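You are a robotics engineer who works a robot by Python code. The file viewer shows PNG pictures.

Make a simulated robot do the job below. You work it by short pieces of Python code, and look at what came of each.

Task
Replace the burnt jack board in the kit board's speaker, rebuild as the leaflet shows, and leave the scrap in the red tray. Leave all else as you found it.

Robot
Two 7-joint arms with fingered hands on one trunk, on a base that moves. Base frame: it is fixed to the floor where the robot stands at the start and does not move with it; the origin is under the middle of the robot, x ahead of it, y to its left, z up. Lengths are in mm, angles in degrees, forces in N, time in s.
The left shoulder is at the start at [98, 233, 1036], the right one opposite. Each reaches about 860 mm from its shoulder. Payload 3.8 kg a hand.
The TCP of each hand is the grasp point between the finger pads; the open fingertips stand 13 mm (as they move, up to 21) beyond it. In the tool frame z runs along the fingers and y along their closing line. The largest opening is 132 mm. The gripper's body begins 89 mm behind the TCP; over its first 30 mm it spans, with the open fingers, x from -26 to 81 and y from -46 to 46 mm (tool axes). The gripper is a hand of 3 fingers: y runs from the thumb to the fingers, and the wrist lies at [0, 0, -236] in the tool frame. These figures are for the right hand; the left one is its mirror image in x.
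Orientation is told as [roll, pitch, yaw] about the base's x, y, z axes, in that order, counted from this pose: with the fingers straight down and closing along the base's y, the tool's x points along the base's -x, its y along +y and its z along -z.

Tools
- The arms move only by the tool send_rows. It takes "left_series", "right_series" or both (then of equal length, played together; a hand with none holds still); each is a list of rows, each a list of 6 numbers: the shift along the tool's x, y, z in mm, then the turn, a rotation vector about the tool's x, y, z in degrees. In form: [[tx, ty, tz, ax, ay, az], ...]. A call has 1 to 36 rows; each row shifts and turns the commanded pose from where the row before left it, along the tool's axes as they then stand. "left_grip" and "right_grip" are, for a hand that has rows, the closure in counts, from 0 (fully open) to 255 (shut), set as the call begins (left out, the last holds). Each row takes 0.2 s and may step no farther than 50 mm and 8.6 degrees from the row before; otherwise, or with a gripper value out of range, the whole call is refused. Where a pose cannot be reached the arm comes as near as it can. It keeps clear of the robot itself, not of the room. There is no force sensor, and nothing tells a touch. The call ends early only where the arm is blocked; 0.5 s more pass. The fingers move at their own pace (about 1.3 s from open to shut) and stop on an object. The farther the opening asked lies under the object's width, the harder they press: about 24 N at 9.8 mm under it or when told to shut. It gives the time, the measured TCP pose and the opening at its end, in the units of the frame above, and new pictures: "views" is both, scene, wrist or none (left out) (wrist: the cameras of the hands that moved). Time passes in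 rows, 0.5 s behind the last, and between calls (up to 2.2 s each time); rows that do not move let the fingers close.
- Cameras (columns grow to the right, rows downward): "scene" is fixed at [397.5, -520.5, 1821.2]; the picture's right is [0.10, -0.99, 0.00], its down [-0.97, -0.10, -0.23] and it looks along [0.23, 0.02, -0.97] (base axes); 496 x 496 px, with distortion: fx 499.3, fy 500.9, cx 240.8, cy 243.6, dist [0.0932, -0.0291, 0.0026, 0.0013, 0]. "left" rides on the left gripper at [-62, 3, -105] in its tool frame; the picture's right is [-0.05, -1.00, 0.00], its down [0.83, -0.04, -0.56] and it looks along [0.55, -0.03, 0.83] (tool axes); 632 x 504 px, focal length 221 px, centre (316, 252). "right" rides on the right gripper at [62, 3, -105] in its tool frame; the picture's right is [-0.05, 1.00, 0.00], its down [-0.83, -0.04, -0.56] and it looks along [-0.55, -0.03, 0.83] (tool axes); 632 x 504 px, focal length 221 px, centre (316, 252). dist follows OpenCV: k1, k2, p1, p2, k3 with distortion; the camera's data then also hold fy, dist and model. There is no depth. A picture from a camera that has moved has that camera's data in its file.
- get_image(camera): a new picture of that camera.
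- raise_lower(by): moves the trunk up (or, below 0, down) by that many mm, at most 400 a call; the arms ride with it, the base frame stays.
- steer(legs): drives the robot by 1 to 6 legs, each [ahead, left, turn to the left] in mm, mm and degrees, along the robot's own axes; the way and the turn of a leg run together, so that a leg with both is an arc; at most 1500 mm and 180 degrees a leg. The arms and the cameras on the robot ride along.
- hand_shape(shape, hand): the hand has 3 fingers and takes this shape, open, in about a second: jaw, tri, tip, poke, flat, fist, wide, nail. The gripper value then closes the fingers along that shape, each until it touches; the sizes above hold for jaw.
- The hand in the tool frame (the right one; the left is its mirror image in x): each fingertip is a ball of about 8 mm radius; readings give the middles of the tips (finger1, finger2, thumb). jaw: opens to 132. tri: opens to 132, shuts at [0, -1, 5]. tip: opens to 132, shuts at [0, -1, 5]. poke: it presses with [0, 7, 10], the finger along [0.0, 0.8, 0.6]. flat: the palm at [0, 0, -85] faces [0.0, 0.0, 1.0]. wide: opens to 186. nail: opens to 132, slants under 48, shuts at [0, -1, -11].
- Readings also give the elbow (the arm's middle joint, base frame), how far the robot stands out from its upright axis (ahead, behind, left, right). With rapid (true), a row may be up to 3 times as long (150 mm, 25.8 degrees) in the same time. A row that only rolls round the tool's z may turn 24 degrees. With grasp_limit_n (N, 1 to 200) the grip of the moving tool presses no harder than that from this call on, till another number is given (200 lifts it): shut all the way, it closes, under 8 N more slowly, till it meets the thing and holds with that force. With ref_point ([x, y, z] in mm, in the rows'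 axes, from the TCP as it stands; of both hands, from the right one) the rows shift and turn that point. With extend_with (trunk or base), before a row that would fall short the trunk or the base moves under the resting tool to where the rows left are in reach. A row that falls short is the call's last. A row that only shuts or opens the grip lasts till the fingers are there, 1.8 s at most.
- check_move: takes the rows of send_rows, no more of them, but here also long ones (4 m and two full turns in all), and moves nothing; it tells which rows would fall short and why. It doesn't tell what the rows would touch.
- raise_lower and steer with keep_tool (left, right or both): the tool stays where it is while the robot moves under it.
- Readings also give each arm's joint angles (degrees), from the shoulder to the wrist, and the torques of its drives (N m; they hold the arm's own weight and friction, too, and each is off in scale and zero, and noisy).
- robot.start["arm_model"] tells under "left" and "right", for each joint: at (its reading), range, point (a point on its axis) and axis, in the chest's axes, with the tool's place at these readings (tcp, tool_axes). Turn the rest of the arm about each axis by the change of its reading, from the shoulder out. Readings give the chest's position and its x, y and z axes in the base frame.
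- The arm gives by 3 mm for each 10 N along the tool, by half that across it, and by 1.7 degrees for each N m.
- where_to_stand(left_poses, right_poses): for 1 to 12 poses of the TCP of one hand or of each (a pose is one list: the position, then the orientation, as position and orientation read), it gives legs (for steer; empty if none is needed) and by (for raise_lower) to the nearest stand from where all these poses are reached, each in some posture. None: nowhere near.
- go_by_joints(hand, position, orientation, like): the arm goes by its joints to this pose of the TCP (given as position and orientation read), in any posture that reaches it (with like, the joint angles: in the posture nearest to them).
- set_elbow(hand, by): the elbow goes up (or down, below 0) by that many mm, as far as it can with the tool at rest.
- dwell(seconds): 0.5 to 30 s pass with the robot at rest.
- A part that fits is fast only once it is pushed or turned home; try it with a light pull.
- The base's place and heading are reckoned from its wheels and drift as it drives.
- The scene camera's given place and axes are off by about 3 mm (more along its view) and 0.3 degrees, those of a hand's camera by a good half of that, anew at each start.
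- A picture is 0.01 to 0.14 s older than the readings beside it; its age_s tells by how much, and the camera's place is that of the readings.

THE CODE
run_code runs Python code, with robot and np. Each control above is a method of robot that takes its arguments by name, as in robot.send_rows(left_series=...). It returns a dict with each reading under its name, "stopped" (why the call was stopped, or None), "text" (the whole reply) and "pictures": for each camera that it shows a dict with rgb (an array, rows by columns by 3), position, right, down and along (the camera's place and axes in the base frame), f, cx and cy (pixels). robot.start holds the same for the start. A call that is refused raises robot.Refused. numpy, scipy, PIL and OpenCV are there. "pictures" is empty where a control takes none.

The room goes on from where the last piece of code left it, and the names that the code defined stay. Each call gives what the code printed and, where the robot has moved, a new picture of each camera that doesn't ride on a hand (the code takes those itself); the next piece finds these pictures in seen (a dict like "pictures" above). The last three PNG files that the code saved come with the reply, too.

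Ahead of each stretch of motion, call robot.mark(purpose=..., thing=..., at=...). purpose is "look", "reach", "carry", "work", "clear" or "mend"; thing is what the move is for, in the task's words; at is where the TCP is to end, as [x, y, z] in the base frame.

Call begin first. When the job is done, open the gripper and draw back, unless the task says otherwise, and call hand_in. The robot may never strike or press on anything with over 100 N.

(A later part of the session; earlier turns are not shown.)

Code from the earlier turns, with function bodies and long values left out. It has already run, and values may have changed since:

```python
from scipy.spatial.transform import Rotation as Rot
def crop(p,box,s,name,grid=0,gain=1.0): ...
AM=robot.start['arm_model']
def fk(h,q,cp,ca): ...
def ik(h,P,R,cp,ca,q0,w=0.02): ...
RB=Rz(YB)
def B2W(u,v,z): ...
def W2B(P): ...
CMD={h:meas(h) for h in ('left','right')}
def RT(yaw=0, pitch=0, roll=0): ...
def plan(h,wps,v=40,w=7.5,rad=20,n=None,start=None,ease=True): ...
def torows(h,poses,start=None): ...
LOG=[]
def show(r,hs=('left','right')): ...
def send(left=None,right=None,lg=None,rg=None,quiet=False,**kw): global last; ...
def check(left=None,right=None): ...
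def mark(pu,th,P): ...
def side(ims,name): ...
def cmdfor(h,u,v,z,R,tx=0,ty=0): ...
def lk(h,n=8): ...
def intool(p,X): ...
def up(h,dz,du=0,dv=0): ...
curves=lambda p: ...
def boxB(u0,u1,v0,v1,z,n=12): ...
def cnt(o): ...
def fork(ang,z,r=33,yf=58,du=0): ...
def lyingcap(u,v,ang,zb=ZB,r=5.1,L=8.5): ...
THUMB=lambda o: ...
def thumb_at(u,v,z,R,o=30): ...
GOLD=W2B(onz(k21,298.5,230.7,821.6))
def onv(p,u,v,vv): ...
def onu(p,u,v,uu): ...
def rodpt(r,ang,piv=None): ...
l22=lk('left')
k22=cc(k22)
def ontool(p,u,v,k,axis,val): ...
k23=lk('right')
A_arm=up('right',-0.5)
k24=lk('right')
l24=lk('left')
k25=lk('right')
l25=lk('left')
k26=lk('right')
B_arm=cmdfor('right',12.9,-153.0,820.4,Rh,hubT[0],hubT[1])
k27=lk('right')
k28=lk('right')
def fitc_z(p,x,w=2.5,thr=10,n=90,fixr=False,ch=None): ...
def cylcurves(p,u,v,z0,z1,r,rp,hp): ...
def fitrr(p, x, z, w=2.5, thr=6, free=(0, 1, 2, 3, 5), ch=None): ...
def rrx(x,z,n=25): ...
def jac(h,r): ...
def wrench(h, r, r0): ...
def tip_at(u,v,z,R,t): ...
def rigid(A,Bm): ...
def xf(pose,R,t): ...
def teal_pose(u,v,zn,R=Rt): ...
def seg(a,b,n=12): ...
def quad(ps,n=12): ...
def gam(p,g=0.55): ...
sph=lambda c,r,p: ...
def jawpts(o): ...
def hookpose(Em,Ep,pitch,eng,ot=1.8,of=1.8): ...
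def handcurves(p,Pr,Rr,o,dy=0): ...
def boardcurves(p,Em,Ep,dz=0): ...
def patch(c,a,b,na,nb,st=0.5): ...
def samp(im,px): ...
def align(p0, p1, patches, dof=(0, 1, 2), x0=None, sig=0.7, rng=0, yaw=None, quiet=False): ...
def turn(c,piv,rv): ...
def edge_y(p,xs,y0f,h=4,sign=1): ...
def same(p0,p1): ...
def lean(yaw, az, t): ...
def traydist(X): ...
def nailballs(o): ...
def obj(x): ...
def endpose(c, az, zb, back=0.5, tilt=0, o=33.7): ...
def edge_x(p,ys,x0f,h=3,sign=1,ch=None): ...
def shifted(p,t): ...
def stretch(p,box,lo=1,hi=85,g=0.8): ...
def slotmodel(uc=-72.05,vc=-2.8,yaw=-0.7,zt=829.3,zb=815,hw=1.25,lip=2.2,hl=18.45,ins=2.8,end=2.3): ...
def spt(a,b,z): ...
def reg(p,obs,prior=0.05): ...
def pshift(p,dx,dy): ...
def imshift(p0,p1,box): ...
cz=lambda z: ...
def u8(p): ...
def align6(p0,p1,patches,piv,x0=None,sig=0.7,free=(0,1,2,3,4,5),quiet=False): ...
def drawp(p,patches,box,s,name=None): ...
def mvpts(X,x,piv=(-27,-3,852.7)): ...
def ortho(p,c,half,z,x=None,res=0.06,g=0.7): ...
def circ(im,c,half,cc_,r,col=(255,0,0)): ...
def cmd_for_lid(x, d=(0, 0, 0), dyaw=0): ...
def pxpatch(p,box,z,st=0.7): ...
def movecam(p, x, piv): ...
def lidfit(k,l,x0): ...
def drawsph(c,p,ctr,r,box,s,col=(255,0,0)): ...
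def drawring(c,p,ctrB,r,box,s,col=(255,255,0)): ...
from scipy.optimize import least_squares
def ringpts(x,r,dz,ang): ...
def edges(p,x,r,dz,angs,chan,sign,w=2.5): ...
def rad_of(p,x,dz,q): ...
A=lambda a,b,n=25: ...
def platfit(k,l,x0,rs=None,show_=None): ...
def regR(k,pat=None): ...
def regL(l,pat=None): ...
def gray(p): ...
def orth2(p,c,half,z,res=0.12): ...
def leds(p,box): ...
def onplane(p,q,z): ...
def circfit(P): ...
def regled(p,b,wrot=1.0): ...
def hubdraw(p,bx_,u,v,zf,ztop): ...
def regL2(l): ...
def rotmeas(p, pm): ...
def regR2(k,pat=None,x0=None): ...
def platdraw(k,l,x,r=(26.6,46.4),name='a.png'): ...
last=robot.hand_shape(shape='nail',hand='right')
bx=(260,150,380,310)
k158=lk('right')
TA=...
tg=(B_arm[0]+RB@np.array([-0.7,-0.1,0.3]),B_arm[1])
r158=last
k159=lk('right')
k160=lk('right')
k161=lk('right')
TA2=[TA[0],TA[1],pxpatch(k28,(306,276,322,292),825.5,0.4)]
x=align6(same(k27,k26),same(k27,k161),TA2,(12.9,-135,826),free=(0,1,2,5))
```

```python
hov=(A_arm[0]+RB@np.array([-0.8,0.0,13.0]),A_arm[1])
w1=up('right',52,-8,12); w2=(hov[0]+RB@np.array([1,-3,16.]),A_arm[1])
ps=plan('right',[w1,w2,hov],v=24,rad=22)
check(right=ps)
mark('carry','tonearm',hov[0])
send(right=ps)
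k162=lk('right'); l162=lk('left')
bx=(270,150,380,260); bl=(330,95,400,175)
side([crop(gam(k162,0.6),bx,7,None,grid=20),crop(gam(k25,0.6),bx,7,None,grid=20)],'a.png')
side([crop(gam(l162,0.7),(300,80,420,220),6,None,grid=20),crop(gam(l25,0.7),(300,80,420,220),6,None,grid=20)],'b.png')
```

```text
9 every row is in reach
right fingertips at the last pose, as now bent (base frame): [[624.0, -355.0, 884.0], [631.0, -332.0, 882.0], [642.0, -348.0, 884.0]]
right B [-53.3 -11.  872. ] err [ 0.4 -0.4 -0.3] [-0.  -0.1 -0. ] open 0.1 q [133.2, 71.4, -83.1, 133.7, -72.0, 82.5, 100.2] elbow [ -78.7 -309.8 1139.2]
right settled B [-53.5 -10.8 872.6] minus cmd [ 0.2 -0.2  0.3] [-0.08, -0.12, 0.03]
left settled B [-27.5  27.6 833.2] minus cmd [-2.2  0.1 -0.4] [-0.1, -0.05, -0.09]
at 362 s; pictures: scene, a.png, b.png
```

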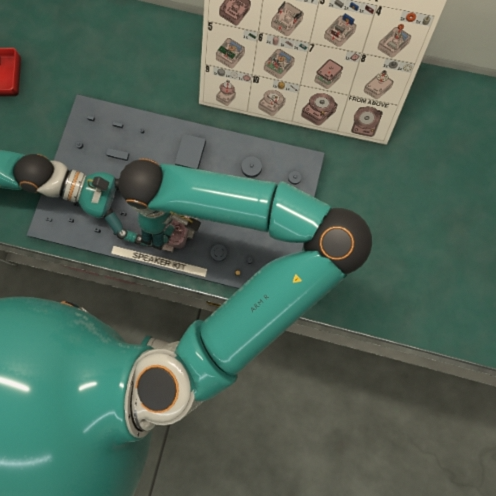

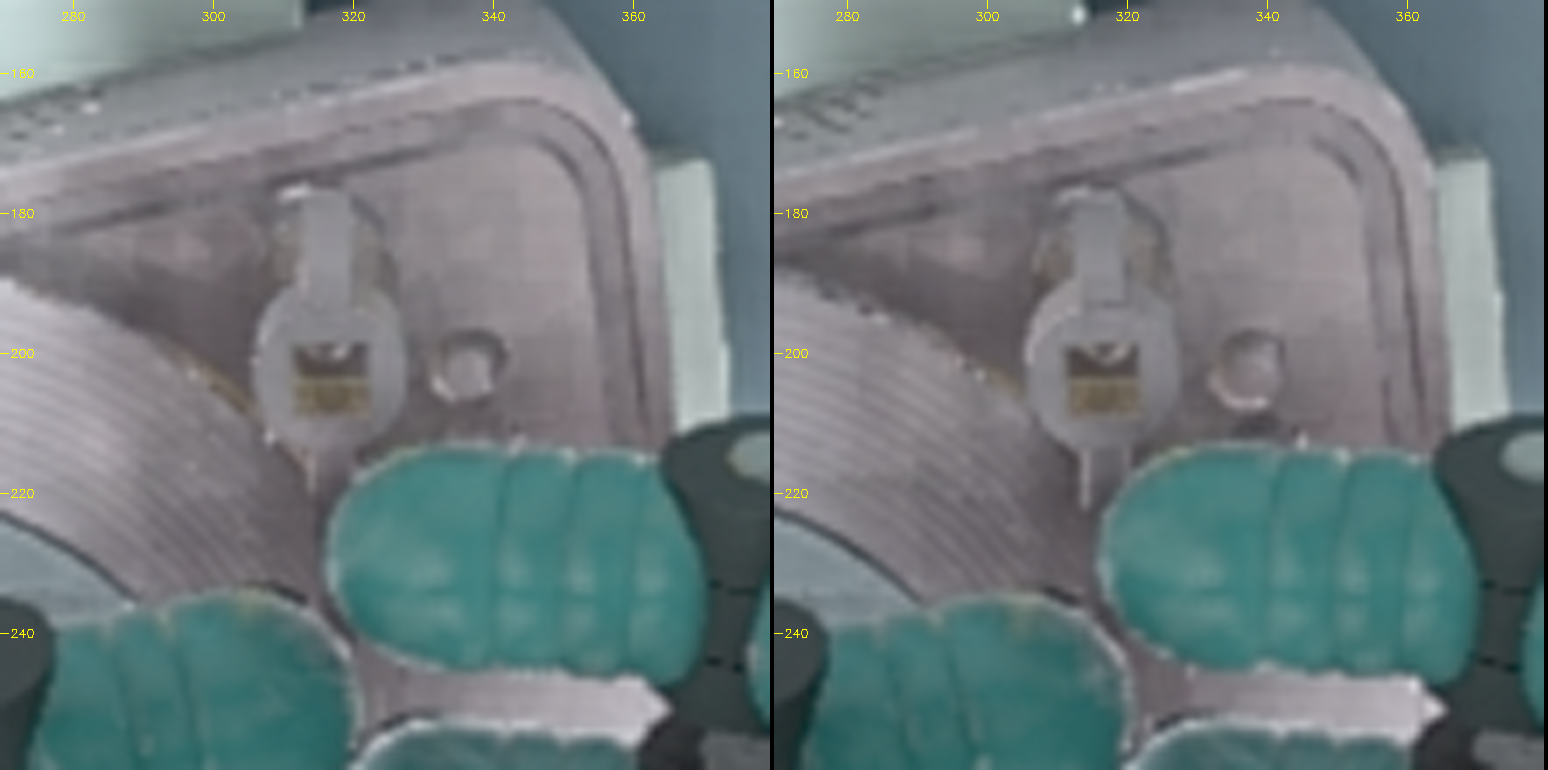

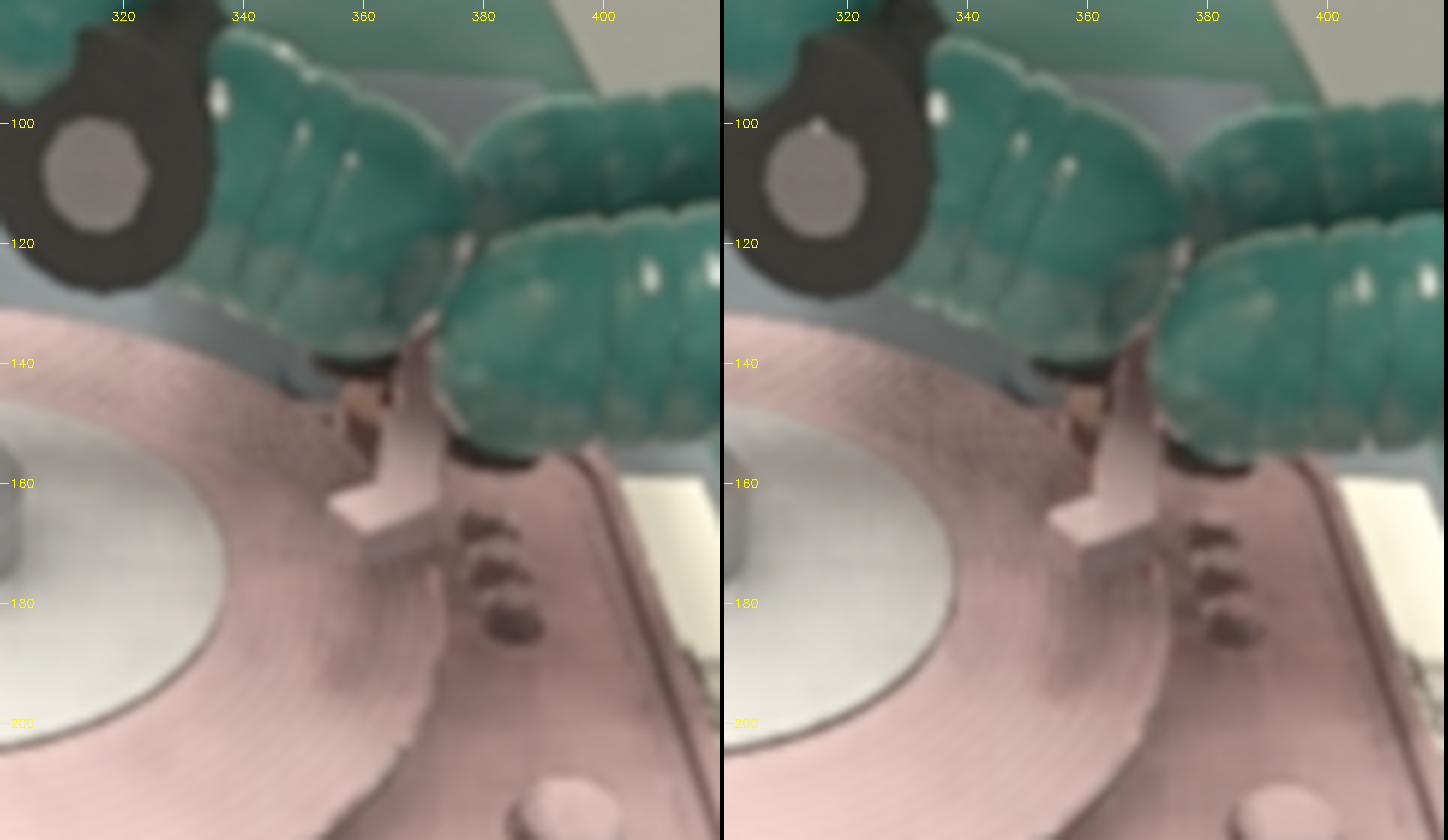

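```python
LK=[pxpatch(k25,(335,156,365,185),852.7,0.4),pxpatch(k25,(330,194,345,210),853.5,0.4),pxpatch(k25,(272,168,304,182),852.7,0.4)]
x=align6(k25,same(k25,k162),LK,(-56,-32.6,860),free=(0,1,2))
y=align6(k25,same(k25,k162),[pxpatch(k25,(308,196,325,212),879.5,0.3)],(-56,-32.6,860),free=(0,1))
r162=last
tg=up('right',-7.0,0.2,-0.1)
mark('carry','tonearm',tg[0])
send(right=plan('right',[tg],v=2.2))
k163=lk('right'); l163=lk('left')
print(wrench('right',last,r162))
side([crop(gam(k163,0.6),bx,7,None,grid=20),crop(gam(k24,0.6),bx,7,None,grid=20)],'a.png')
```

```text
pose [0.46, 0.15, -1.92, 0.0, 0.0, 0.0] ncc [0.96, 0.82, 0.84]
pose [-0.12, -0.08, 0.0, 0.0, 0.0, 0.0] ncc [0.96]
right B [-53.  -10.2 865.9] err [0.5 0.5 0.6] [-0.  -0.1 -0. ] open 0.1 q [132.3, 71.1, -83.6, 133.9, -73.2, 81.9, 100.5] elbow [ -79.  -307.  1135.4]
right settled B [-52.8 -10.2 866. ] minus cmd [0.7 0.5 0.7] [-0.15, -0.02, -0.06]
left settled B [-27.4  27.7 833.2] minus cmd [-2.1  0.2 -0.4] [-0.11, -0.05, -0.09]
[  0.1   1.1  -1.9   7.8 -57.4  82.6]
at 364 s; pictures: scene, a.png
```

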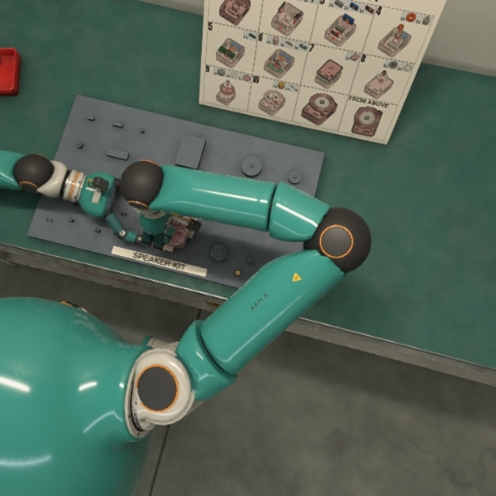

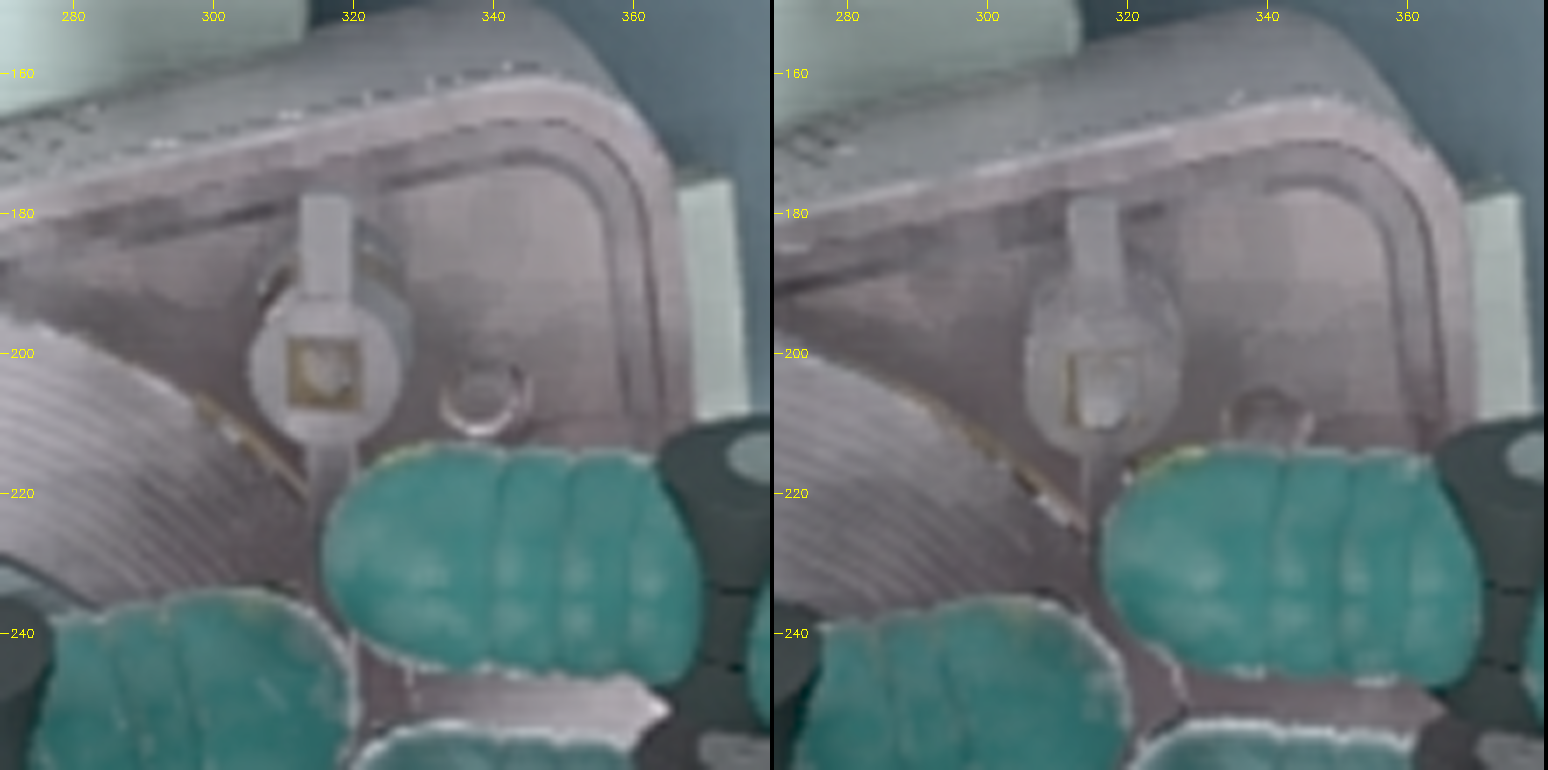

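```python
p1=up('right',-1.5,-0.5,0.1); tg=up('right',-6.4,-0.5,0.1)
mark('carry','tonearm',tg[0])
send(right=[p1]+plan('right',[tg],v=1.8,start=p1))
k164=lk('right'); l164=lk('left')
print(wrench('right',last,r162))
LK2=[pxpatch(k24,(338,160,370,190),852.7,0.4),pxpatch(k24,(272,176,304,194),852.7,0.4),pxpatch(k24,(355,190,378,206),852.7,0.4)]
x=align6(k24,same(k24,k164),LK2,(-56,-32.6,860),free=(0,1,2))
side([crop(gam(k164,0.6),bx,7,None,grid=20),crop(gam(k24,0.6),bx,7,None,grid=20)],'a.png')
side([crop(gam(l164,0.7),(300,100,420,230),6,None,grid=20),crop(gam(l24,0.7),(300,100,420,230),6,None,grid=20)],'b.png')
```

```text
right B [-53.8  -9.9 859.5] err [0.2 0.6 0.6] [-0.  -0.2 -0. ] open 0.1 q [131.7, 71.0, -83.9, 134.3, -74.1, 81.5, 100.9] elbow [ -77.1 -306.9 1133.3]
right settled B [-53.2  -9.7 860.5] minus cmd [0.8 0.8 1.6] [-0.13, -0.11, -0.06]
left settled B [-27.5  27.7 833.2] minus cmd [-2.2  0.2 -0.4] [-0.11, -0.05, -0.09]
[  -1.1    0.5   -3.2  -28.6 -321.1   59.6]
pose [-0.03, 0.67, -3.34, 0.0, 0.0, 0.0] ncc [0.97, 0.81, 0.96]
at 365 s; pictures: scene, a.png, b.png
```

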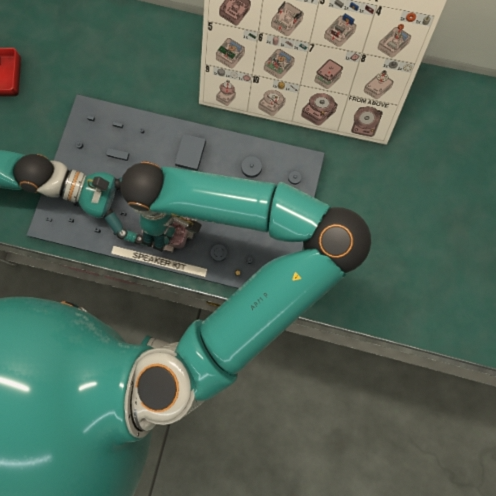

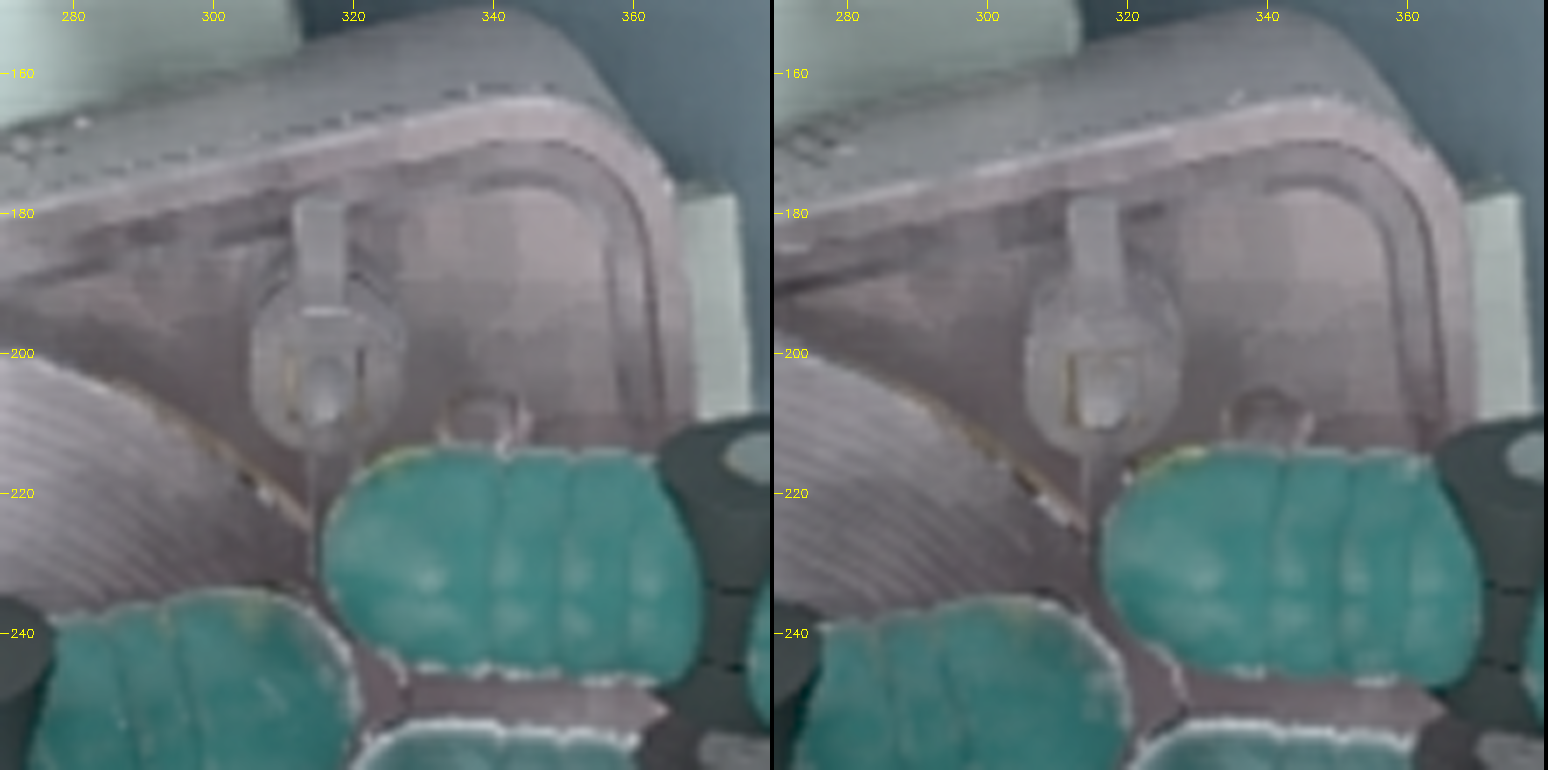

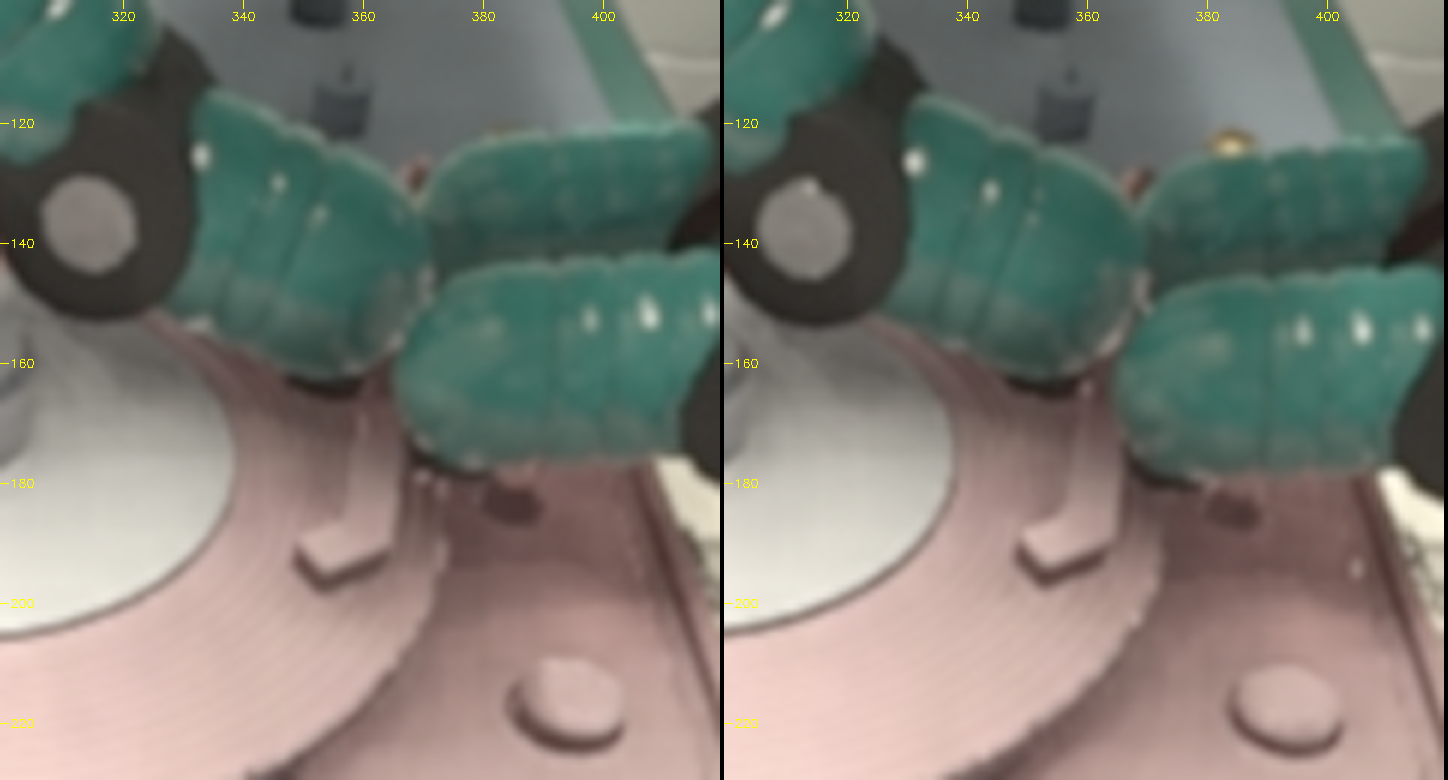

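```python
p0=up('right',0.3)
mark('clear','tonearm',up('right',26)[0])
send(right=[p0,p0,p0]+plan('right',[up('right',26)],v=9,start=p0),rg=cnt(11),grasp_limit_n=200)
k165=lk('right'); l165=lk('left')
side([crop(gam(k165,0.6),(240,140,400,300),5,None,grid=20),crop(gam(k22,0.6),(240,140,400,300),5,None,grid=20)],'a.png')
side([crop(gam(l165,0.7),(300,100,420,230),6,None,grid=20),crop(gam(l22,0.7),(300,100,420,230),6,None,grid=20)],'b.png')
print(GOLD)
for yaw in (60,80,90,110,135,170):
    g=cmdfor('right',-103.1,-165,827.8,RT(yaw),6,0)
    print(yaw,np.round(W2B(g[0]),1),end=' ')
    check(right=plan('right',[(g[0]+np.array([0,0,65.]),g[1]),g],v=45,w=8.5))
print(robot.start['arm_model']['right'] if False else [ (j['range']) for j in robot.start['arm_model']['right']['joints']] if 'joints' in robot.start['arm_model']['right'] else robot.start['arm_model']['right'].keys())
print(last['trunk travel left (down, up)'],last['chest position'])
```

```text
right B [-53.  -11.3 885.9] err [ 1.  -0.8  1. ] [-0.  -0.2 -0. ] open 9.0 q [135.1, 71.8, -82.9, 133.1, -69.8, 83.2, 99.6] elbow [ -83.2 -309.  1148.6]
right settled B [-54.9 -10.2 885.7] minus cmd [-0.9  0.4  0.8] [-0.03, -0.15, -0.06]
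left settled B [-27.5  27.6 833.1] minus cmd [-2.2  0.2 -0.5] [-0.11, -0.04, -0.09]
[-103.1 -165.   821.6]
60 [ -99.9 -160.   828.2] 7 right hand would fall short: row 6 (row 6: joint 4 at its end (1 is at the shoulder); short by 10.0 mm and 0.0 degrees; another posture of the arm reaches the last pose; with extend_with the robot looks for a place from which the rows are in reach)
right fingertips at the last pose, as now bent (base frame): [[549.0, -488.0, 840.0], [564.0, -469.0, 840.0], [578.0, -495.0, 840.0]]
80 [-101.9 -159.3  828.2] 7 right hand would fall short: row 6 (row 6: joint 4 at its end (1 is at the shoulder); short by 20.0 mm and 0.0 degrees; another posture of the arm reaches the last pose; with extend_with the robot looks for a place from which the rows are in reach)
right fingertips at the last pose, as now bent (base frame): [[549.0, -493.0, 840.0], [556.0, -470.0, 840.0], [578.0, -490.0, 840.0]]
90 [-102.9 -159.2  828.2] 7 right hand would fall short: row 6 (row 6: joint 4 at its end (1 is at the shoulder); short by 25.0 mm and 0.0 degrees; another posture of the arm reaches the last pose; with extend_with the robot looks for a place from which the rows are in reach)
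right fingertips at the last pose, as now bent (base frame): [[550.0, -496.0, 840.0], [553.0, -472.0, 840.0], [578.0, -487.0, 840.0]]
110 [-105.  -159.6  828.2] 7 right hand would fall short: row 6 (row 6: joint 4 at its end (1 is at the shoulder); short by 29.0 mm and 0.0 degrees; another posture of the arm reaches the last pose; with extend_with the robot looks for a place from which the rows are in reach)
right fingertips at the last pose, as now bent (base frame): [[552.0, -500.0, 840.0], [547.0, -477.0, 840.0], [576.0, -483.0, 840.0]]
135 [-107.1 -161.   828.2] 9 right hand would fall short: row 8, 9 (row 8: joint 4 at its end (1 is at the shoulder); short by 34.0 mm and 0.0 degrees; another posture of the arm reaches the last pose; with extend_with the robot looks for a place from which the rows are in reach)
right fingertips at the last pose, as now bent (base frame): [[557.0, -504.0, 840.0], [542.0, -485.0, 840.0], [571.0, -478.0, 840.0]]
170 [-108.8 -164.2  828.2] 14 every row is in reach
right fingertips at the last pose, as now bent (base frame): [[565.0, -506.0, 839.0], [542.0, -498.0, 839.0], [562.0, -477.0, 839.0]]
dict_keys(['at', 'range', 'point', 'axis', 'slides', 'tcp', 'tool_axes'])
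[-325.0, 157.0] [337.2, -177.3, 1025.6]
at 368 s; pictures: scene, a.png, b.png
```

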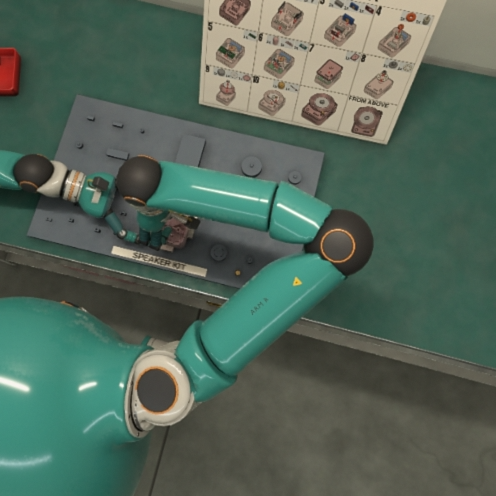

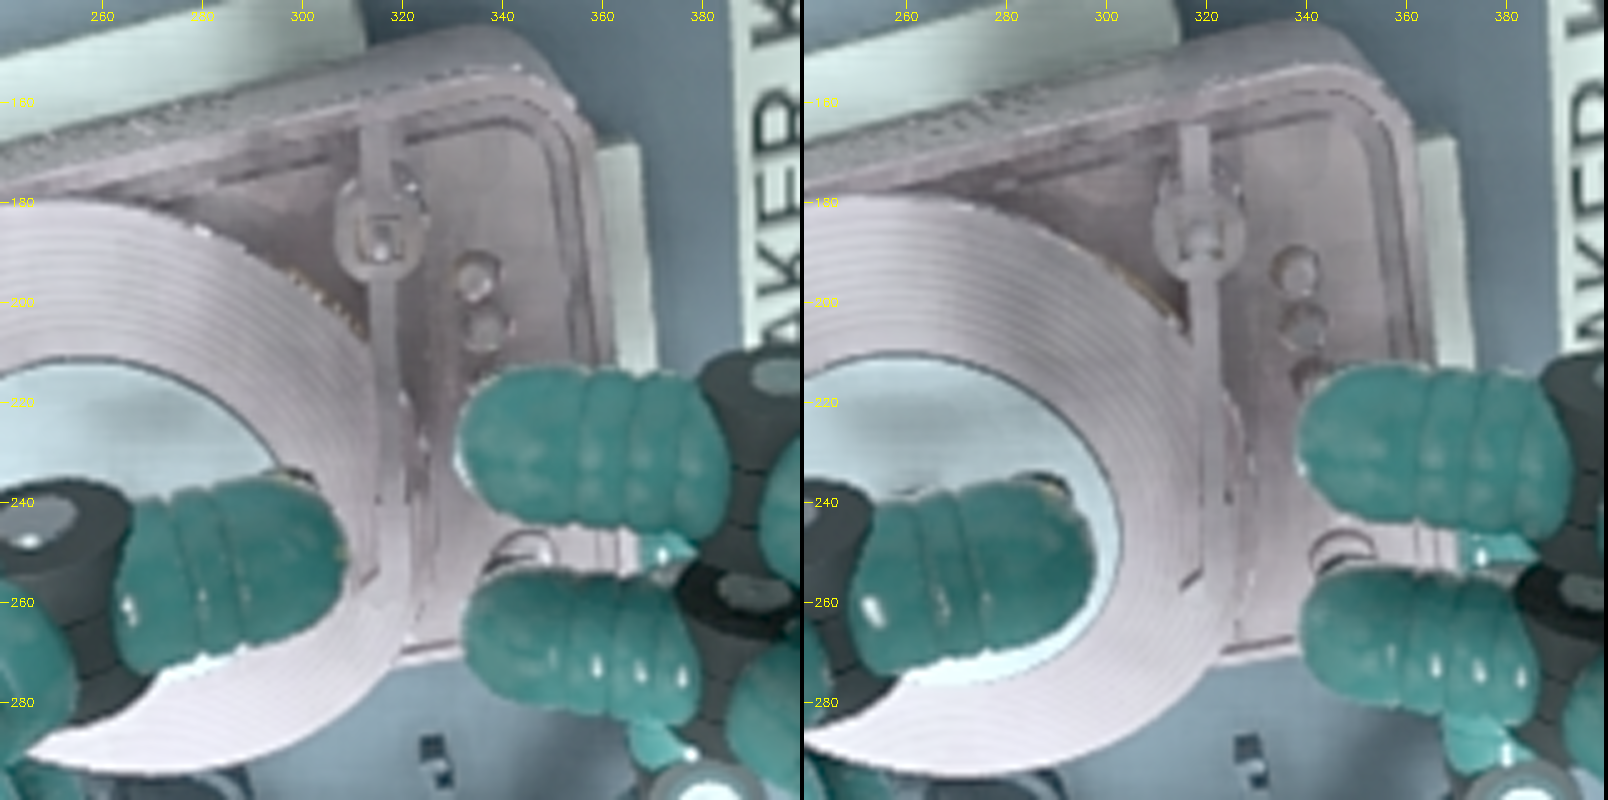

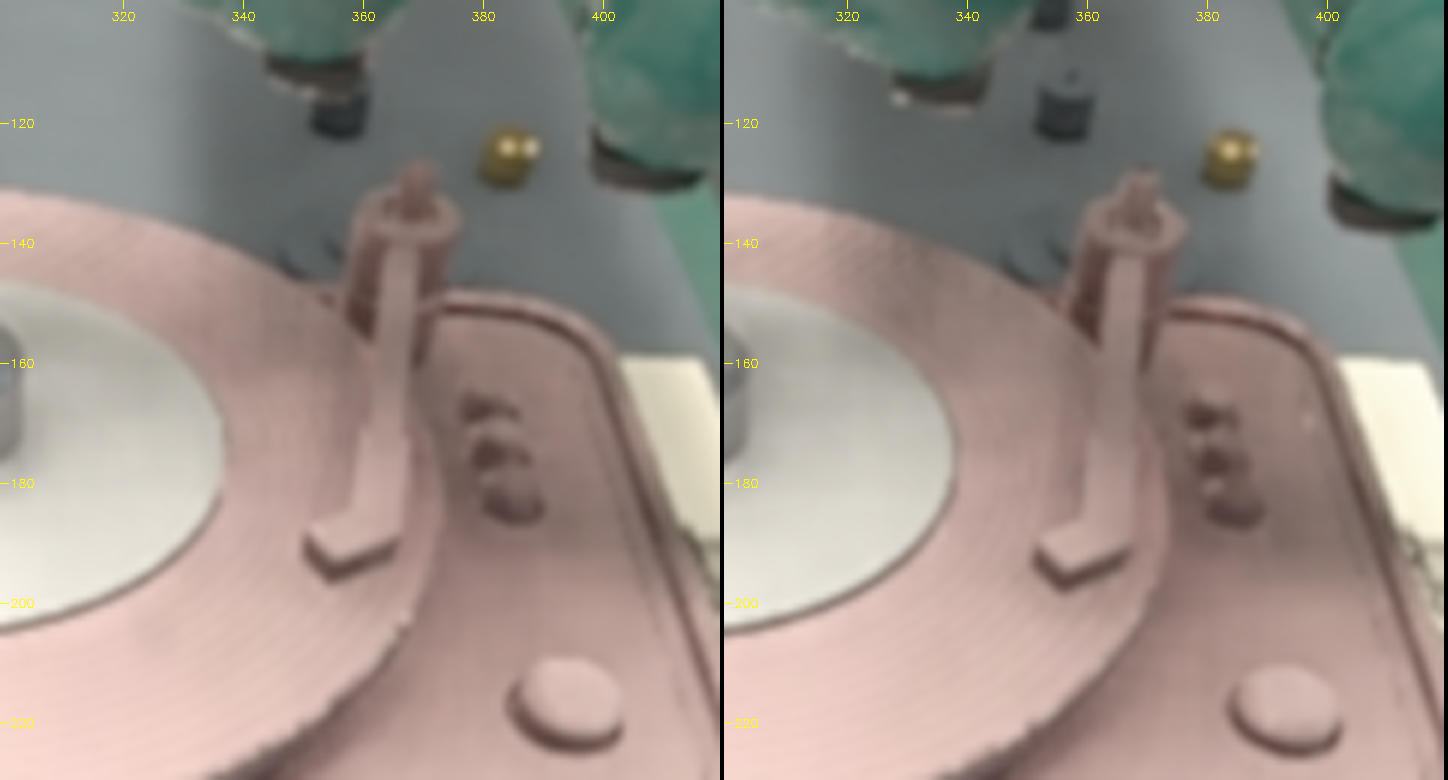

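```python
print(robot.start['arm_model']['right']['range'],robot.start['arm_model']['right']['slides'])
def chk(ps):
    r=robot.check_move(right_series=torows('right',ps)); return r['text'].split('\n')[0][:170]
for yaw in (80,90,135,170):
  for v in (45,25,15):
    for dz in (65,30):
        g=cmdfor('right',-103.1,-165,827.8,RT(yaw),6,0)
        ps=plan('right',[(B2W(-75,-95,888),RT((80+yaw)/2)),(g[0]+np.array([0,0,dz]),g[1]),g],v=v,w=8.5)
        print(yaw,v,dz,len(ps),chk(ps))
for i in (19,20,21): print(LOG[i][0]['right_joint angles'],LOG[i][0]['chest position'],LOG[i][0]['right_orientation'])
print(last['right_joint angles'],last['chest axes'])
```

```text
[[-66.0, 170.0], [-23.0, 147.0], [-147.0, 147.0], [2.0, 144.0], [-164.0, 164.0], [-115.0, 115.0], [-172.0, 172.0]] [False, False, False, False, False, False, False]
80 45 65 7 right hand would fall short: row 6 (row 6: joint 4 at its end (1 is at the shoulder); short by 20.0 mm and 0.0 degrees; another posture of the arm reaches the last pose; 
80 45 30 6 right hand would fall short: row 5 (row 5: joint 4, 6 at its end (1 is at the shoulder); short by 20.0 mm and 0.0 degrees; another posture of the arm reaches the last pos
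80 25 65 10 right hand would fall short: row 8, 9 (row 8: joint 4 at its end (1 is at the shoulder); short by 8.0 mm and 0.0 degrees; another posture of the arm reaches the last pose
80 25 30 9 right hand would fall short: row 7, 8 (row 7: joint 4, 6 at its end (1 is at the shoulder); short by 8.0 mm and 0.0 degrees; another posture of the arm reaches the last p
80 15 65 16 right hand would fall short: row 14, 16 (row 14: joint 4 at its end (1 is at the shoulder); short by 15.0 mm and 0.0 degrees; another posture of the arm reaches the last 
80 15 30 14 right hand would fall short: row 12 (row 12: joint 4, 6 at its end (1 is at the shoulder); short by 15.0 mm and 0.0 degrees; another posture of the arm reaches the last p
90 45 65 7 right hand would fall short: row 6 (row 6: joint 4 at its end (1 is at the shoulder); short by 20.0 mm and 0.0 degrees; another posture of the arm reaches the last pose; 
90 45 30 6 right hand would fall short: row 5 (row 5: joint 4, 6 at its end (1 is at the shoulder); short by 21.0 mm and 1.0 degrees; another posture of the arm reaches the last pos
90 25 65 10 right hand would fall short: row 8, 9 (row 8: joint 4 at its end (1 is at the shoulder); short by 11.0 mm and 0.0 degrees; another posture of the arm reaches the last pos
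90 25 30 9 right hand would fall short: row 7, 8 (row 7: joint 4, 6 at its end (1 is at the shoulder); short by 11.0 mm and 1.0 degrees; another posture of the arm reaches the last 
90 15 65 16 right hand would fall short: row 13, 14, 16 (row 13: joint 4 at its end (1 is at the shoulder); short by 8.0 mm and 0.0 degrees; another posture of the arm reaches the la
90 15 30 14 right hand would fall short: row 12 (row 12: joint 4, 6 at its end (1 is at the shoulder); short by 16.0 mm and 1.0 degrees; another posture of the arm reaches the last p
135 45 65 9 right hand would fall short: row 8, 9 (row 8: joint 4 at its end (1 is at the shoulder); short by 34.0 mm and 0.0 degrees; another posture of the arm reaches the last pos
135 45 30 9 right hand would fall short: row 7, 8, 9 (row 7: joint 4, 6 at its end (1 is at the shoulder); short by 10.0 mm and 4.0 degrees; another posture of the arm reaches the la
135 25 65 11 right hand would fall short: row 9, 10 (row 9: joint 4 at its end (1 is at the shoulder); short by 24.0 mm and 0.0 degrees; another posture of the arm reaches the last po
135 25 30 10 right hand would fall short: row 8, 9 (row 8: joint 4, 6 at its end (1 is at the shoulder); short by 22.0 mm and 7.0 degrees; another posture of the arm reaches the last 
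135 15 65 16 right hand would fall short: row 13, 14, 15 (row 13: joint 4 at its end (1 is at the shoulder); short by 15.0 mm and 0.0 degrees; another posture of the arm reaches the l
135 15 30 15 right hand would fall short: row 12, 13 (row 12: joint 4, 6 at its end (1 is at the shoulder); short by 15.0 mm and 5.0 degrees; another posture of the arm reaches the la
170 45 65 14 every row is in reach
170 45 30 13 right hand would fall short: row 11, 12 (row 11: joint 4, 6 at its end (1 is at the shoulder); short by 11.0 mm and 6.0 degrees; another posture of the arm reaches the la
170 25 65 15 every row is in reach
170 25 30 13 right hand would fall short: row 11, 12 (row 11: joint 4, 6 at its end (1 is at the shoulder); short by 19.0 mm and 9.0 degrees; another posture of the arm reaches the la
170 15 65 17 every row is in reach
170 15 30 15 right hand would fall short: row 12, 13 (row 12: joint 4, 6 at its end (1 is at the shoulder); short by 15.0 mm and 7.0 degrees; another posture of the arm reaches the la
[-38.9, 118.7, 89.7, 126.7, -57.1, 90.4, 142.3] [336.2, -177.8, 1024.2] [6.1, 7.0, 0.5]
[96.2, 107.8, -63.5, 137.4, -65.1, 80.2, 139.5] [336.4, -178.5, 1025.8] [8.4, 11.1, -3.7]
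[97.2, 105.3, -62.3, 138.1, -64.6, 81.0, 143.0] [336.8, -178.6, 1025.7] [8.6, 11.1, -3.5]
[135.1, 71.8, -82.9, 133.1, -69.8, 83.2, 99.6] [[0.8502, -0.112, -0.5145], [0.1306, 0.9914, 0.0], [0.5101, -0.0672, 0.8575]]
at 368 s; pictures: scene
```

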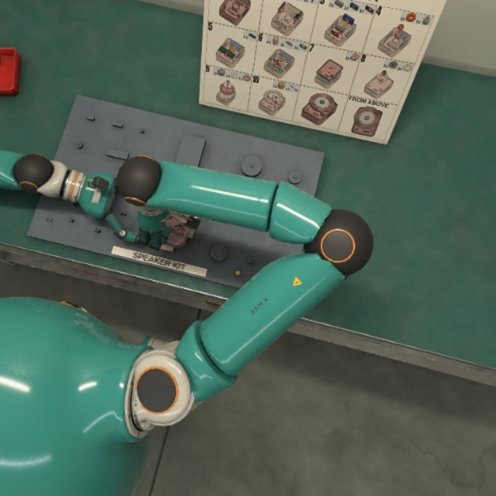

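```python
am=robot.start['arm_model']['right']; print(np.round(am['point'],1),np.round(am['axis'],2),am['at'],am['tcp'])
g=cmdfor('right',-103.1,-165,827.8,RT(90),6,0)
def ori(R):
    R0=np.diag([-1,1,-1.]); return Rot.from_matrix(R@R0.T).as_euler('xyz',degrees=True)
print(ori(CMD['right'][1]),last['right_orientation'])
r=robot.where_to_stand(right_poses=[list(g[0])+list(ori(g[1])),list(g[0]+[0,0,60])+list(ori(g[1]))]); print(r['text'])
r=robot.check_move(right_series=torows('right',plan('right',[(g[0]+np.array([0,0,65.]),g[1]),g],v=25))); print(r['text'])
```

```text
[[  20.  -173.9    0. ]
 [   3.7 -240.5    7.7]
 [ -12.4 -334.5   24. ]
 [ -40.6 -550.6   89.7]
 [  -5.3 -516.2  176.4]
 [  68.1 -394.7  320.6]
 [  96.4 -394.8  273.4]] [[ 0.  -1.   0.3]
 [-0.6  0.2  0.8]
 [-0.2 -1.   0.2]
 [-0.9  0.2  0.3]
 [ 0.4  0.6  0.7]
 [-0.6  0.8 -0.3]
 [ 0.5 -0.  -0.9]] [-52.86, 95.08, 123.11, 121.61, -54.05, 115.16, 131.51] [189.6, -394.8, 117.9]
[ 0.   0.  72.1] [-0.2, 0.0, 72.1]
legs: []
by: 0.0
right hand would fall short: row 8, 9 (row 8: joint 4 at its end (1 is at the shoulder); short by 11.0 mm and 0.0 degrees; another posture of the arm reaches the last pose; with extend_with the robot looks for a place from which the rows are in reach)
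right fingertips at the last pose, as now bent (base frame): [[550.0, -496.0, 840.0], [553.0, -472.0, 840.0], [578.0, -488.0, 840.0]]
at 368 s; pictures: scene
```

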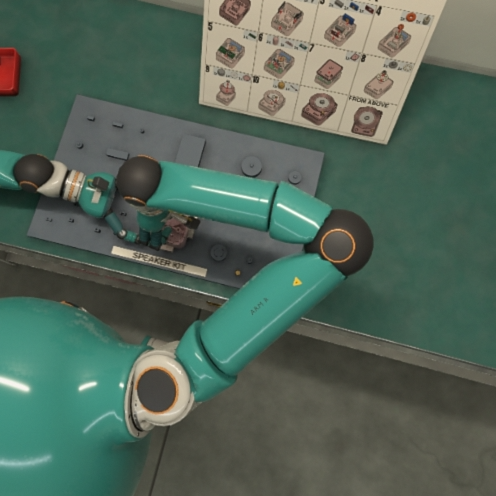

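```python
cp=np.array(last['chest position']); ca=last['chest axes']; q0=np.array(last['right_joint angles'])
def ikq(P,R,q0,j=None,val=None):
    lo,hi=np.array(AM['right']['range']).T; hi=hi.copy(); hi[3]=170
    def f(q):
        p,r,_=fk('right',q,cp,ca)
        return np.r_[p-P,Rot.from_matrix(r@R.T).as_rotvec()*300,0.002*(q-q0),[(q[j]-val)*2] if j is not None else []]
    s=least_squares(f,np.clip(q0,lo+1,hi-1),bounds=(lo,hi)); return s.x,np.linalg.norm(s.fun[:6])
for yaw in (90,170):
  for dz in (0,20,60):
    g=cmdfor('right',-103.1,-165,827.8+dz,RT(yaw),6,0)
    for j2 in (85,95,105,115,125):
        q,e=ikq(*g,np.array([125,j2,-80,138,-70,85,185-yaw]),1,j2)
        print(yaw,dz,np.round(q,0),round(e,1),np.round(fk('right',q,cp,ca)[2][3]))
```

```text
90 0 [ 52.  85.  -3. 146. -80. 104.  73.] 0.0 [ 417. -734.  986.]
90 0 [ 55.  95. -10. 146. -78.  94.  71.] 0.0 [ 404. -737. 1039.]
90 0 [ 79. 105. -39. 148. -77.  83.  69.] 0.0 [ 395. -730. 1096.]
90 0 [125. 109. -90. 150. -80.  78.  66.] 7.6 [ 379. -727. 1116.]
90 0 [ 23. 125.  10. 144. -70.  64.  62.] 0.0 [ 382. -690. 1185.]
90 20 [ 55.  85.  -1. 145. -76. 107.  74.] 0.0 [ 424. -732.  991.]
90 20 [ 57.  95.  -7. 145. -74.  97.  72.] 0.0 [ 407. -736. 1043.]
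90 20 [ 74. 105. -29. 147. -72.  86.  69.] 0.0 [ 392. -730. 1097.]
90 20 [130. 110. -90. 149. -75.  81.  66.] 6.8 [ 376. -726. 1119.]
90 20 [ 31. 125.   7. 144. -66.  67.  61.] 0.0 [ 372. -690. 1188.]
90 60 [ 63.  85.   1. 143. -67. 112.  77.] 0.0 [ 439. -729. 1004.]
90 60 [ 64.  95.  -4. 143. -66. 102.  73.] 0.0 [ 414. -734. 1052.]
90 60 [ 76. 105. -22. 144. -65.  92.  68.] 0.0 [ 392. -729. 1102.]
90 60 [140. 110. -90. 146. -68.  87.  65.] 6.1 [ 373. -725. 1123.]
90 60 [ 42. 125.   5. 142. -58.  74.  58.] 0.0 [ 356. -690. 1191.]
170 0 [ 48.  85.   2. 147. -80. 105.  -7.] 0.0 [ 408. -735.  984.]
170 0 [ 48.  95.  -3. 147. -78.  94.  -9.] 0.0 [ 395. -739. 1036.]
170 0 [ 57. 105. -16. 148. -76.  84. -12.] 0.0 [ 385. -732. 1089.]
170 0 [ 18. 115.  19. 145. -74.  74. -15.] 0.0 [ 376. -716. 1137.]
170 0 [ 30. 125.   3. 146. -70.  64. -18.] 0.0 [ 373. -691. 1186.]
170 20 [ 51.  85.   3. 146. -75. 107.  -6.] 0.0 [ 415. -734.  989.]
170 20 [ 50.  95.  -0. 146. -74.  97.  -9.] 0.0 [ 398. -738. 1040.]
170 20 [ 54. 105.  -8. 146. -72.  87. -12.] 0.0 [ 383. -732. 1091.]
170 20 [ 32. 115.  10. 145. -69.  77. -16.] 0.0 [ 370. -716. 1140.]
170 20 [ 37. 125.   0. 145. -65.  67. -20.] 0.0 [ 363. -691. 1188.]
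170 60 [ 59.  85.   5. 144. -67. 112.  -3.] 0.0 [ 432. -731. 1001.]
170 60 [ 58.  95.   2. 144. -66. 103.  -8.] 0.0 [ 406. -736. 1048.]
170 60 [ 58. 105.  -3. 144. -64.  93. -12.] 0.0 [ 383. -731. 1097.]
170 60 [ 48. 115.   3. 143. -61.  84. -17.] 0.0 [ 363. -716. 1144.]
170 60 [ 49. 125.  -2. 143. -58.  74. -23.] 0.0 [ 347. -692. 1190.]
at 368 s; pictures: none, as the robot has not moved
```

```python
print(last['robot x, y, heading'],last['left_elbow'],last['left_joint angles'],last['stands out'])
hd=np.radians(last['robot x, y, heading'][2]); back=-60*np.array([np.cos(hd),np.sin(hd),0])
ql=np.array(last['left_joint angles']); Pl,Rl_,pts=fk('left',ql,cp,ca); print(np.round(pts[3]))
for w in (0.02,):
    q,e=ik('left',Pl,Rl_,cp+back,ca,ql,w); print(np.round(q),round(e,2),np.round(fk('left',q,cp+back,ca)[2][3]),np.round(W2B(fk('left',q,cp+back,ca)[2][3])))
g=cmdfor('right',-103.1,-165,827.8,RT(90),6,0)
q,e=ik('right',*g,cp+back,ca,np.array([120,95,-80,135,-78,82,65.])); print(np.round(q),round(e,2))
```

```text
[285.3, -171.0, -7.7] [676.3, 205.5, 922.0] [83.8, 58.7, -63.7, 125.6, -92.3, 21.5, -108.7] [471.0, 284.0, 490.0, 489.0]
[678. 209. 923.]
[  81.   54.  -55.  113.  -76.   31. -128.] 0.01 [620. 198. 901.] [-144.  525.  901.]
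[117. 100. -82. 137. -80.  81.  64.] 0.0
at 368 s; pictures: none, as the robot has not moved
```

```python
mark('clear','speaker',CMD['left'][0])
send(left=[CMD['left']],lg=cnt(126))
l166=lk('left')
mark('reach','gold cap',CMD['right'][0])
last=robot.steer(legs=[[-60,0,0]],keep_tool='both')
print(last['stopped']); show(last,('left','right')); print(last['robot x, y, heading'])
k167=lk('right'); l167=lk('left')
l166c=regL2(l166); l167c=regL2(l167)
KB=[pxpatch(k165,b,z,0.5) for b,z in [((325,148,362,185),852.7),((250,160,300,176),852.7),((326,186,345,212),853.5),((305,165,326,200),865.8),((240,205,280,225),862)]]
print('right',end=' '); x167=align6(k165,k167,KB,(-56,-32.6,860),free=(0,1,2,5))
side([u8(l167),u8(k167)],'a.png')
```

```text
left B [-25.7  28.2 834.2] err [-0.4  0.8  0.7] [-0.  0. -0.] open 126.5 q [83.8, 58.6, -63.7, 125.5, -92.2, 21.5, -108.8] elbow [-89.2 540.3 922. ]
left settled B [-27.7  27.5 832.7] minus cmd [-2.4  0.  -0.9] [-0.1, 0.04, -0.14]
None
left B [-24.4  27.6 834. ] err [0.9 0.2 0.5] [-0.   0.1 -0.1] open 125.6 q [82.7, 54.3, -57.3, 112.9, -73.9, 29.1, -128.6] elbow [-139.4  526.4  909.5]
right B [-51.6 -10.9 885.3] err [ 2.4 -0.4  0.4] [-0.  -0.1 -0. ] open 9.0 q [132.4, 69.3, -83.3, 121.1, -71.9, 85.6, 90.1] elbow [-128.8 -298.1 1134.5]
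[226.0, -162.4, -7.8]
right settled B [-51.7  -9.7 885.8] minus cmd [2.3 0.9 0.9] [-0.01, -0.1, -0.06]
left settled B [-23.8  27.5 833.5] minus cmd [ 1.5  0.  -0. ] [-0.0, 0.03, -0.08]
pose [-0.21, 0.1, 0.25, -0.21, -0.1, 0.01] ncc [0.64, 0.89, 0.43, 0.68, 0.98, 0.99, 0.98, 0.99, 0.99, 0.91, 0.93, 0.19]
pose [-1.96, 0.51, 0.14, -0.2, -0.11, 0.05] ncc [0.6, 0.88, 0.51, 0.66, 0.99, 0.99, 0.97, 0.99, 0.98, 0.84, 0.94, 0.21]
right pose [-1.42, 0.06, 0.05, 0.0, 0.0, -0.07] ncc [0.92, 0.75, 0.85, 0.82, 0.96]
at 371 s; pictures: scene, a.png
```

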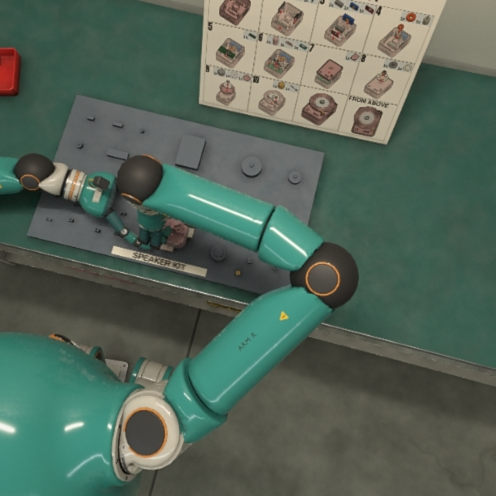

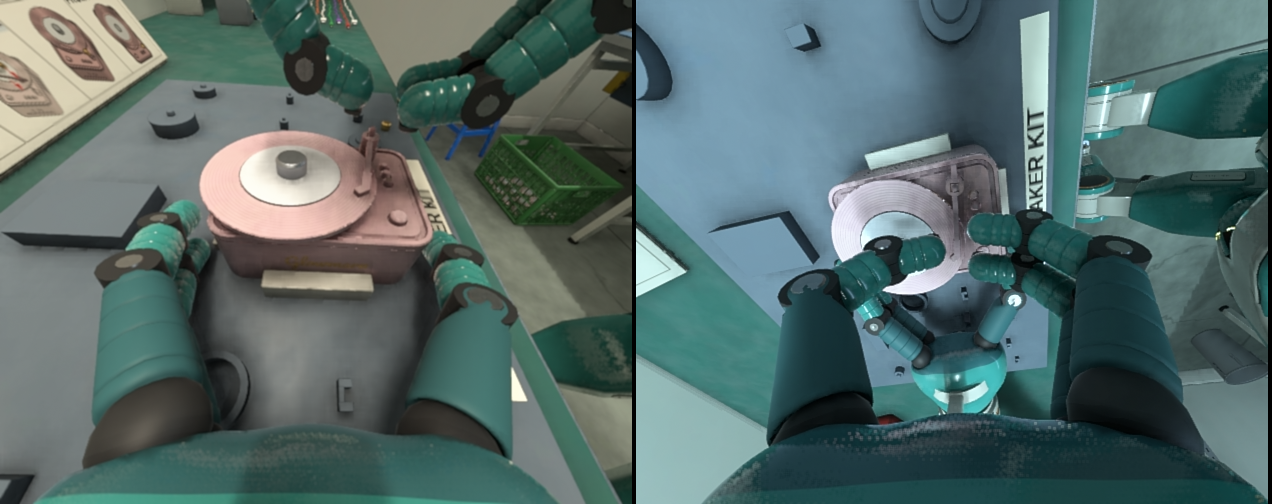

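```python
CMD['right']=up('right',0.0,1.4,0.1); CMD['left']=(CMD['left'][0]+RB@np.array([1.5,0,0]),CMD['left'][1])
Rg=RT(90)
G0=cmdfor('right',-103.1,-165,827.8,Rg,6.1,-0.35)
top=(G0[0]+np.array([0,0,52.]),Rg); hov=(G0[0]+np.array([0,0,14.]),Rg)
ps=plan('right',[(B2W(-70,-70,890),RT(84)),top],v=32)
check(right=ps+plan('right',[hov,G0],v=10,start=top))
mark('reach','gold cap',hov[0])
send(right=ps)
last=robot.hand_shape(shape='jaw',hand='right')
send(right=plan('right',[hov],v=5,n=9),rg=cnt(14))
k168=lk('right'); l168=lk('left')
print(last['right_fingertips'])
side([crop(gam(k168,0.7),(250,170,390,290),6,None,grid=20),crop(gam(l168,0.7),(345,85,425,145),10,None,grid=10)],'a.png')
```

```text
14 every row is in reach
right fingertips at the last pose, as now bent (base frame): [[549.0, -495.0, 840.0], [553.0, -471.0, 840.0], [578.0, -487.0, 840.0]]
right B [-102.8 -159.4  880.6] err [ 0.4 -0.3  0.4] [ 0.   0.2 -0. ] open 9.0 q [125.1, 100.8, -79.7, 135.0, -71.1, 87.5, 62.3] elbow [-263.7 -409.2 1123.3]
right B [-103.2 -158.6  843.3] err [0.1 0.5 1.1] [ 0.   0.3 -0. ] open 17.9 q [120.0, 100.0, -81.8, 136.7, -77.0, 82.6, 63.5] elbow [-260.4 -411.9 1110.5]
right settled B [-103.2 -158.6  842.6] minus cmd [0.1 0.5 0.4] [0.01, 0.35, 0.03]
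left settled B [-24.2  27.5 833.7] minus cmd [-0.4  0.1  0.2] [-0.0, 0.01, -0.06]
[[13.1, 11.1, 3.8], [-11.7, 10.8, 3.4], [-0.2, -18.1, 3.2]]
at 376 s; pictures: scene, a.png
```

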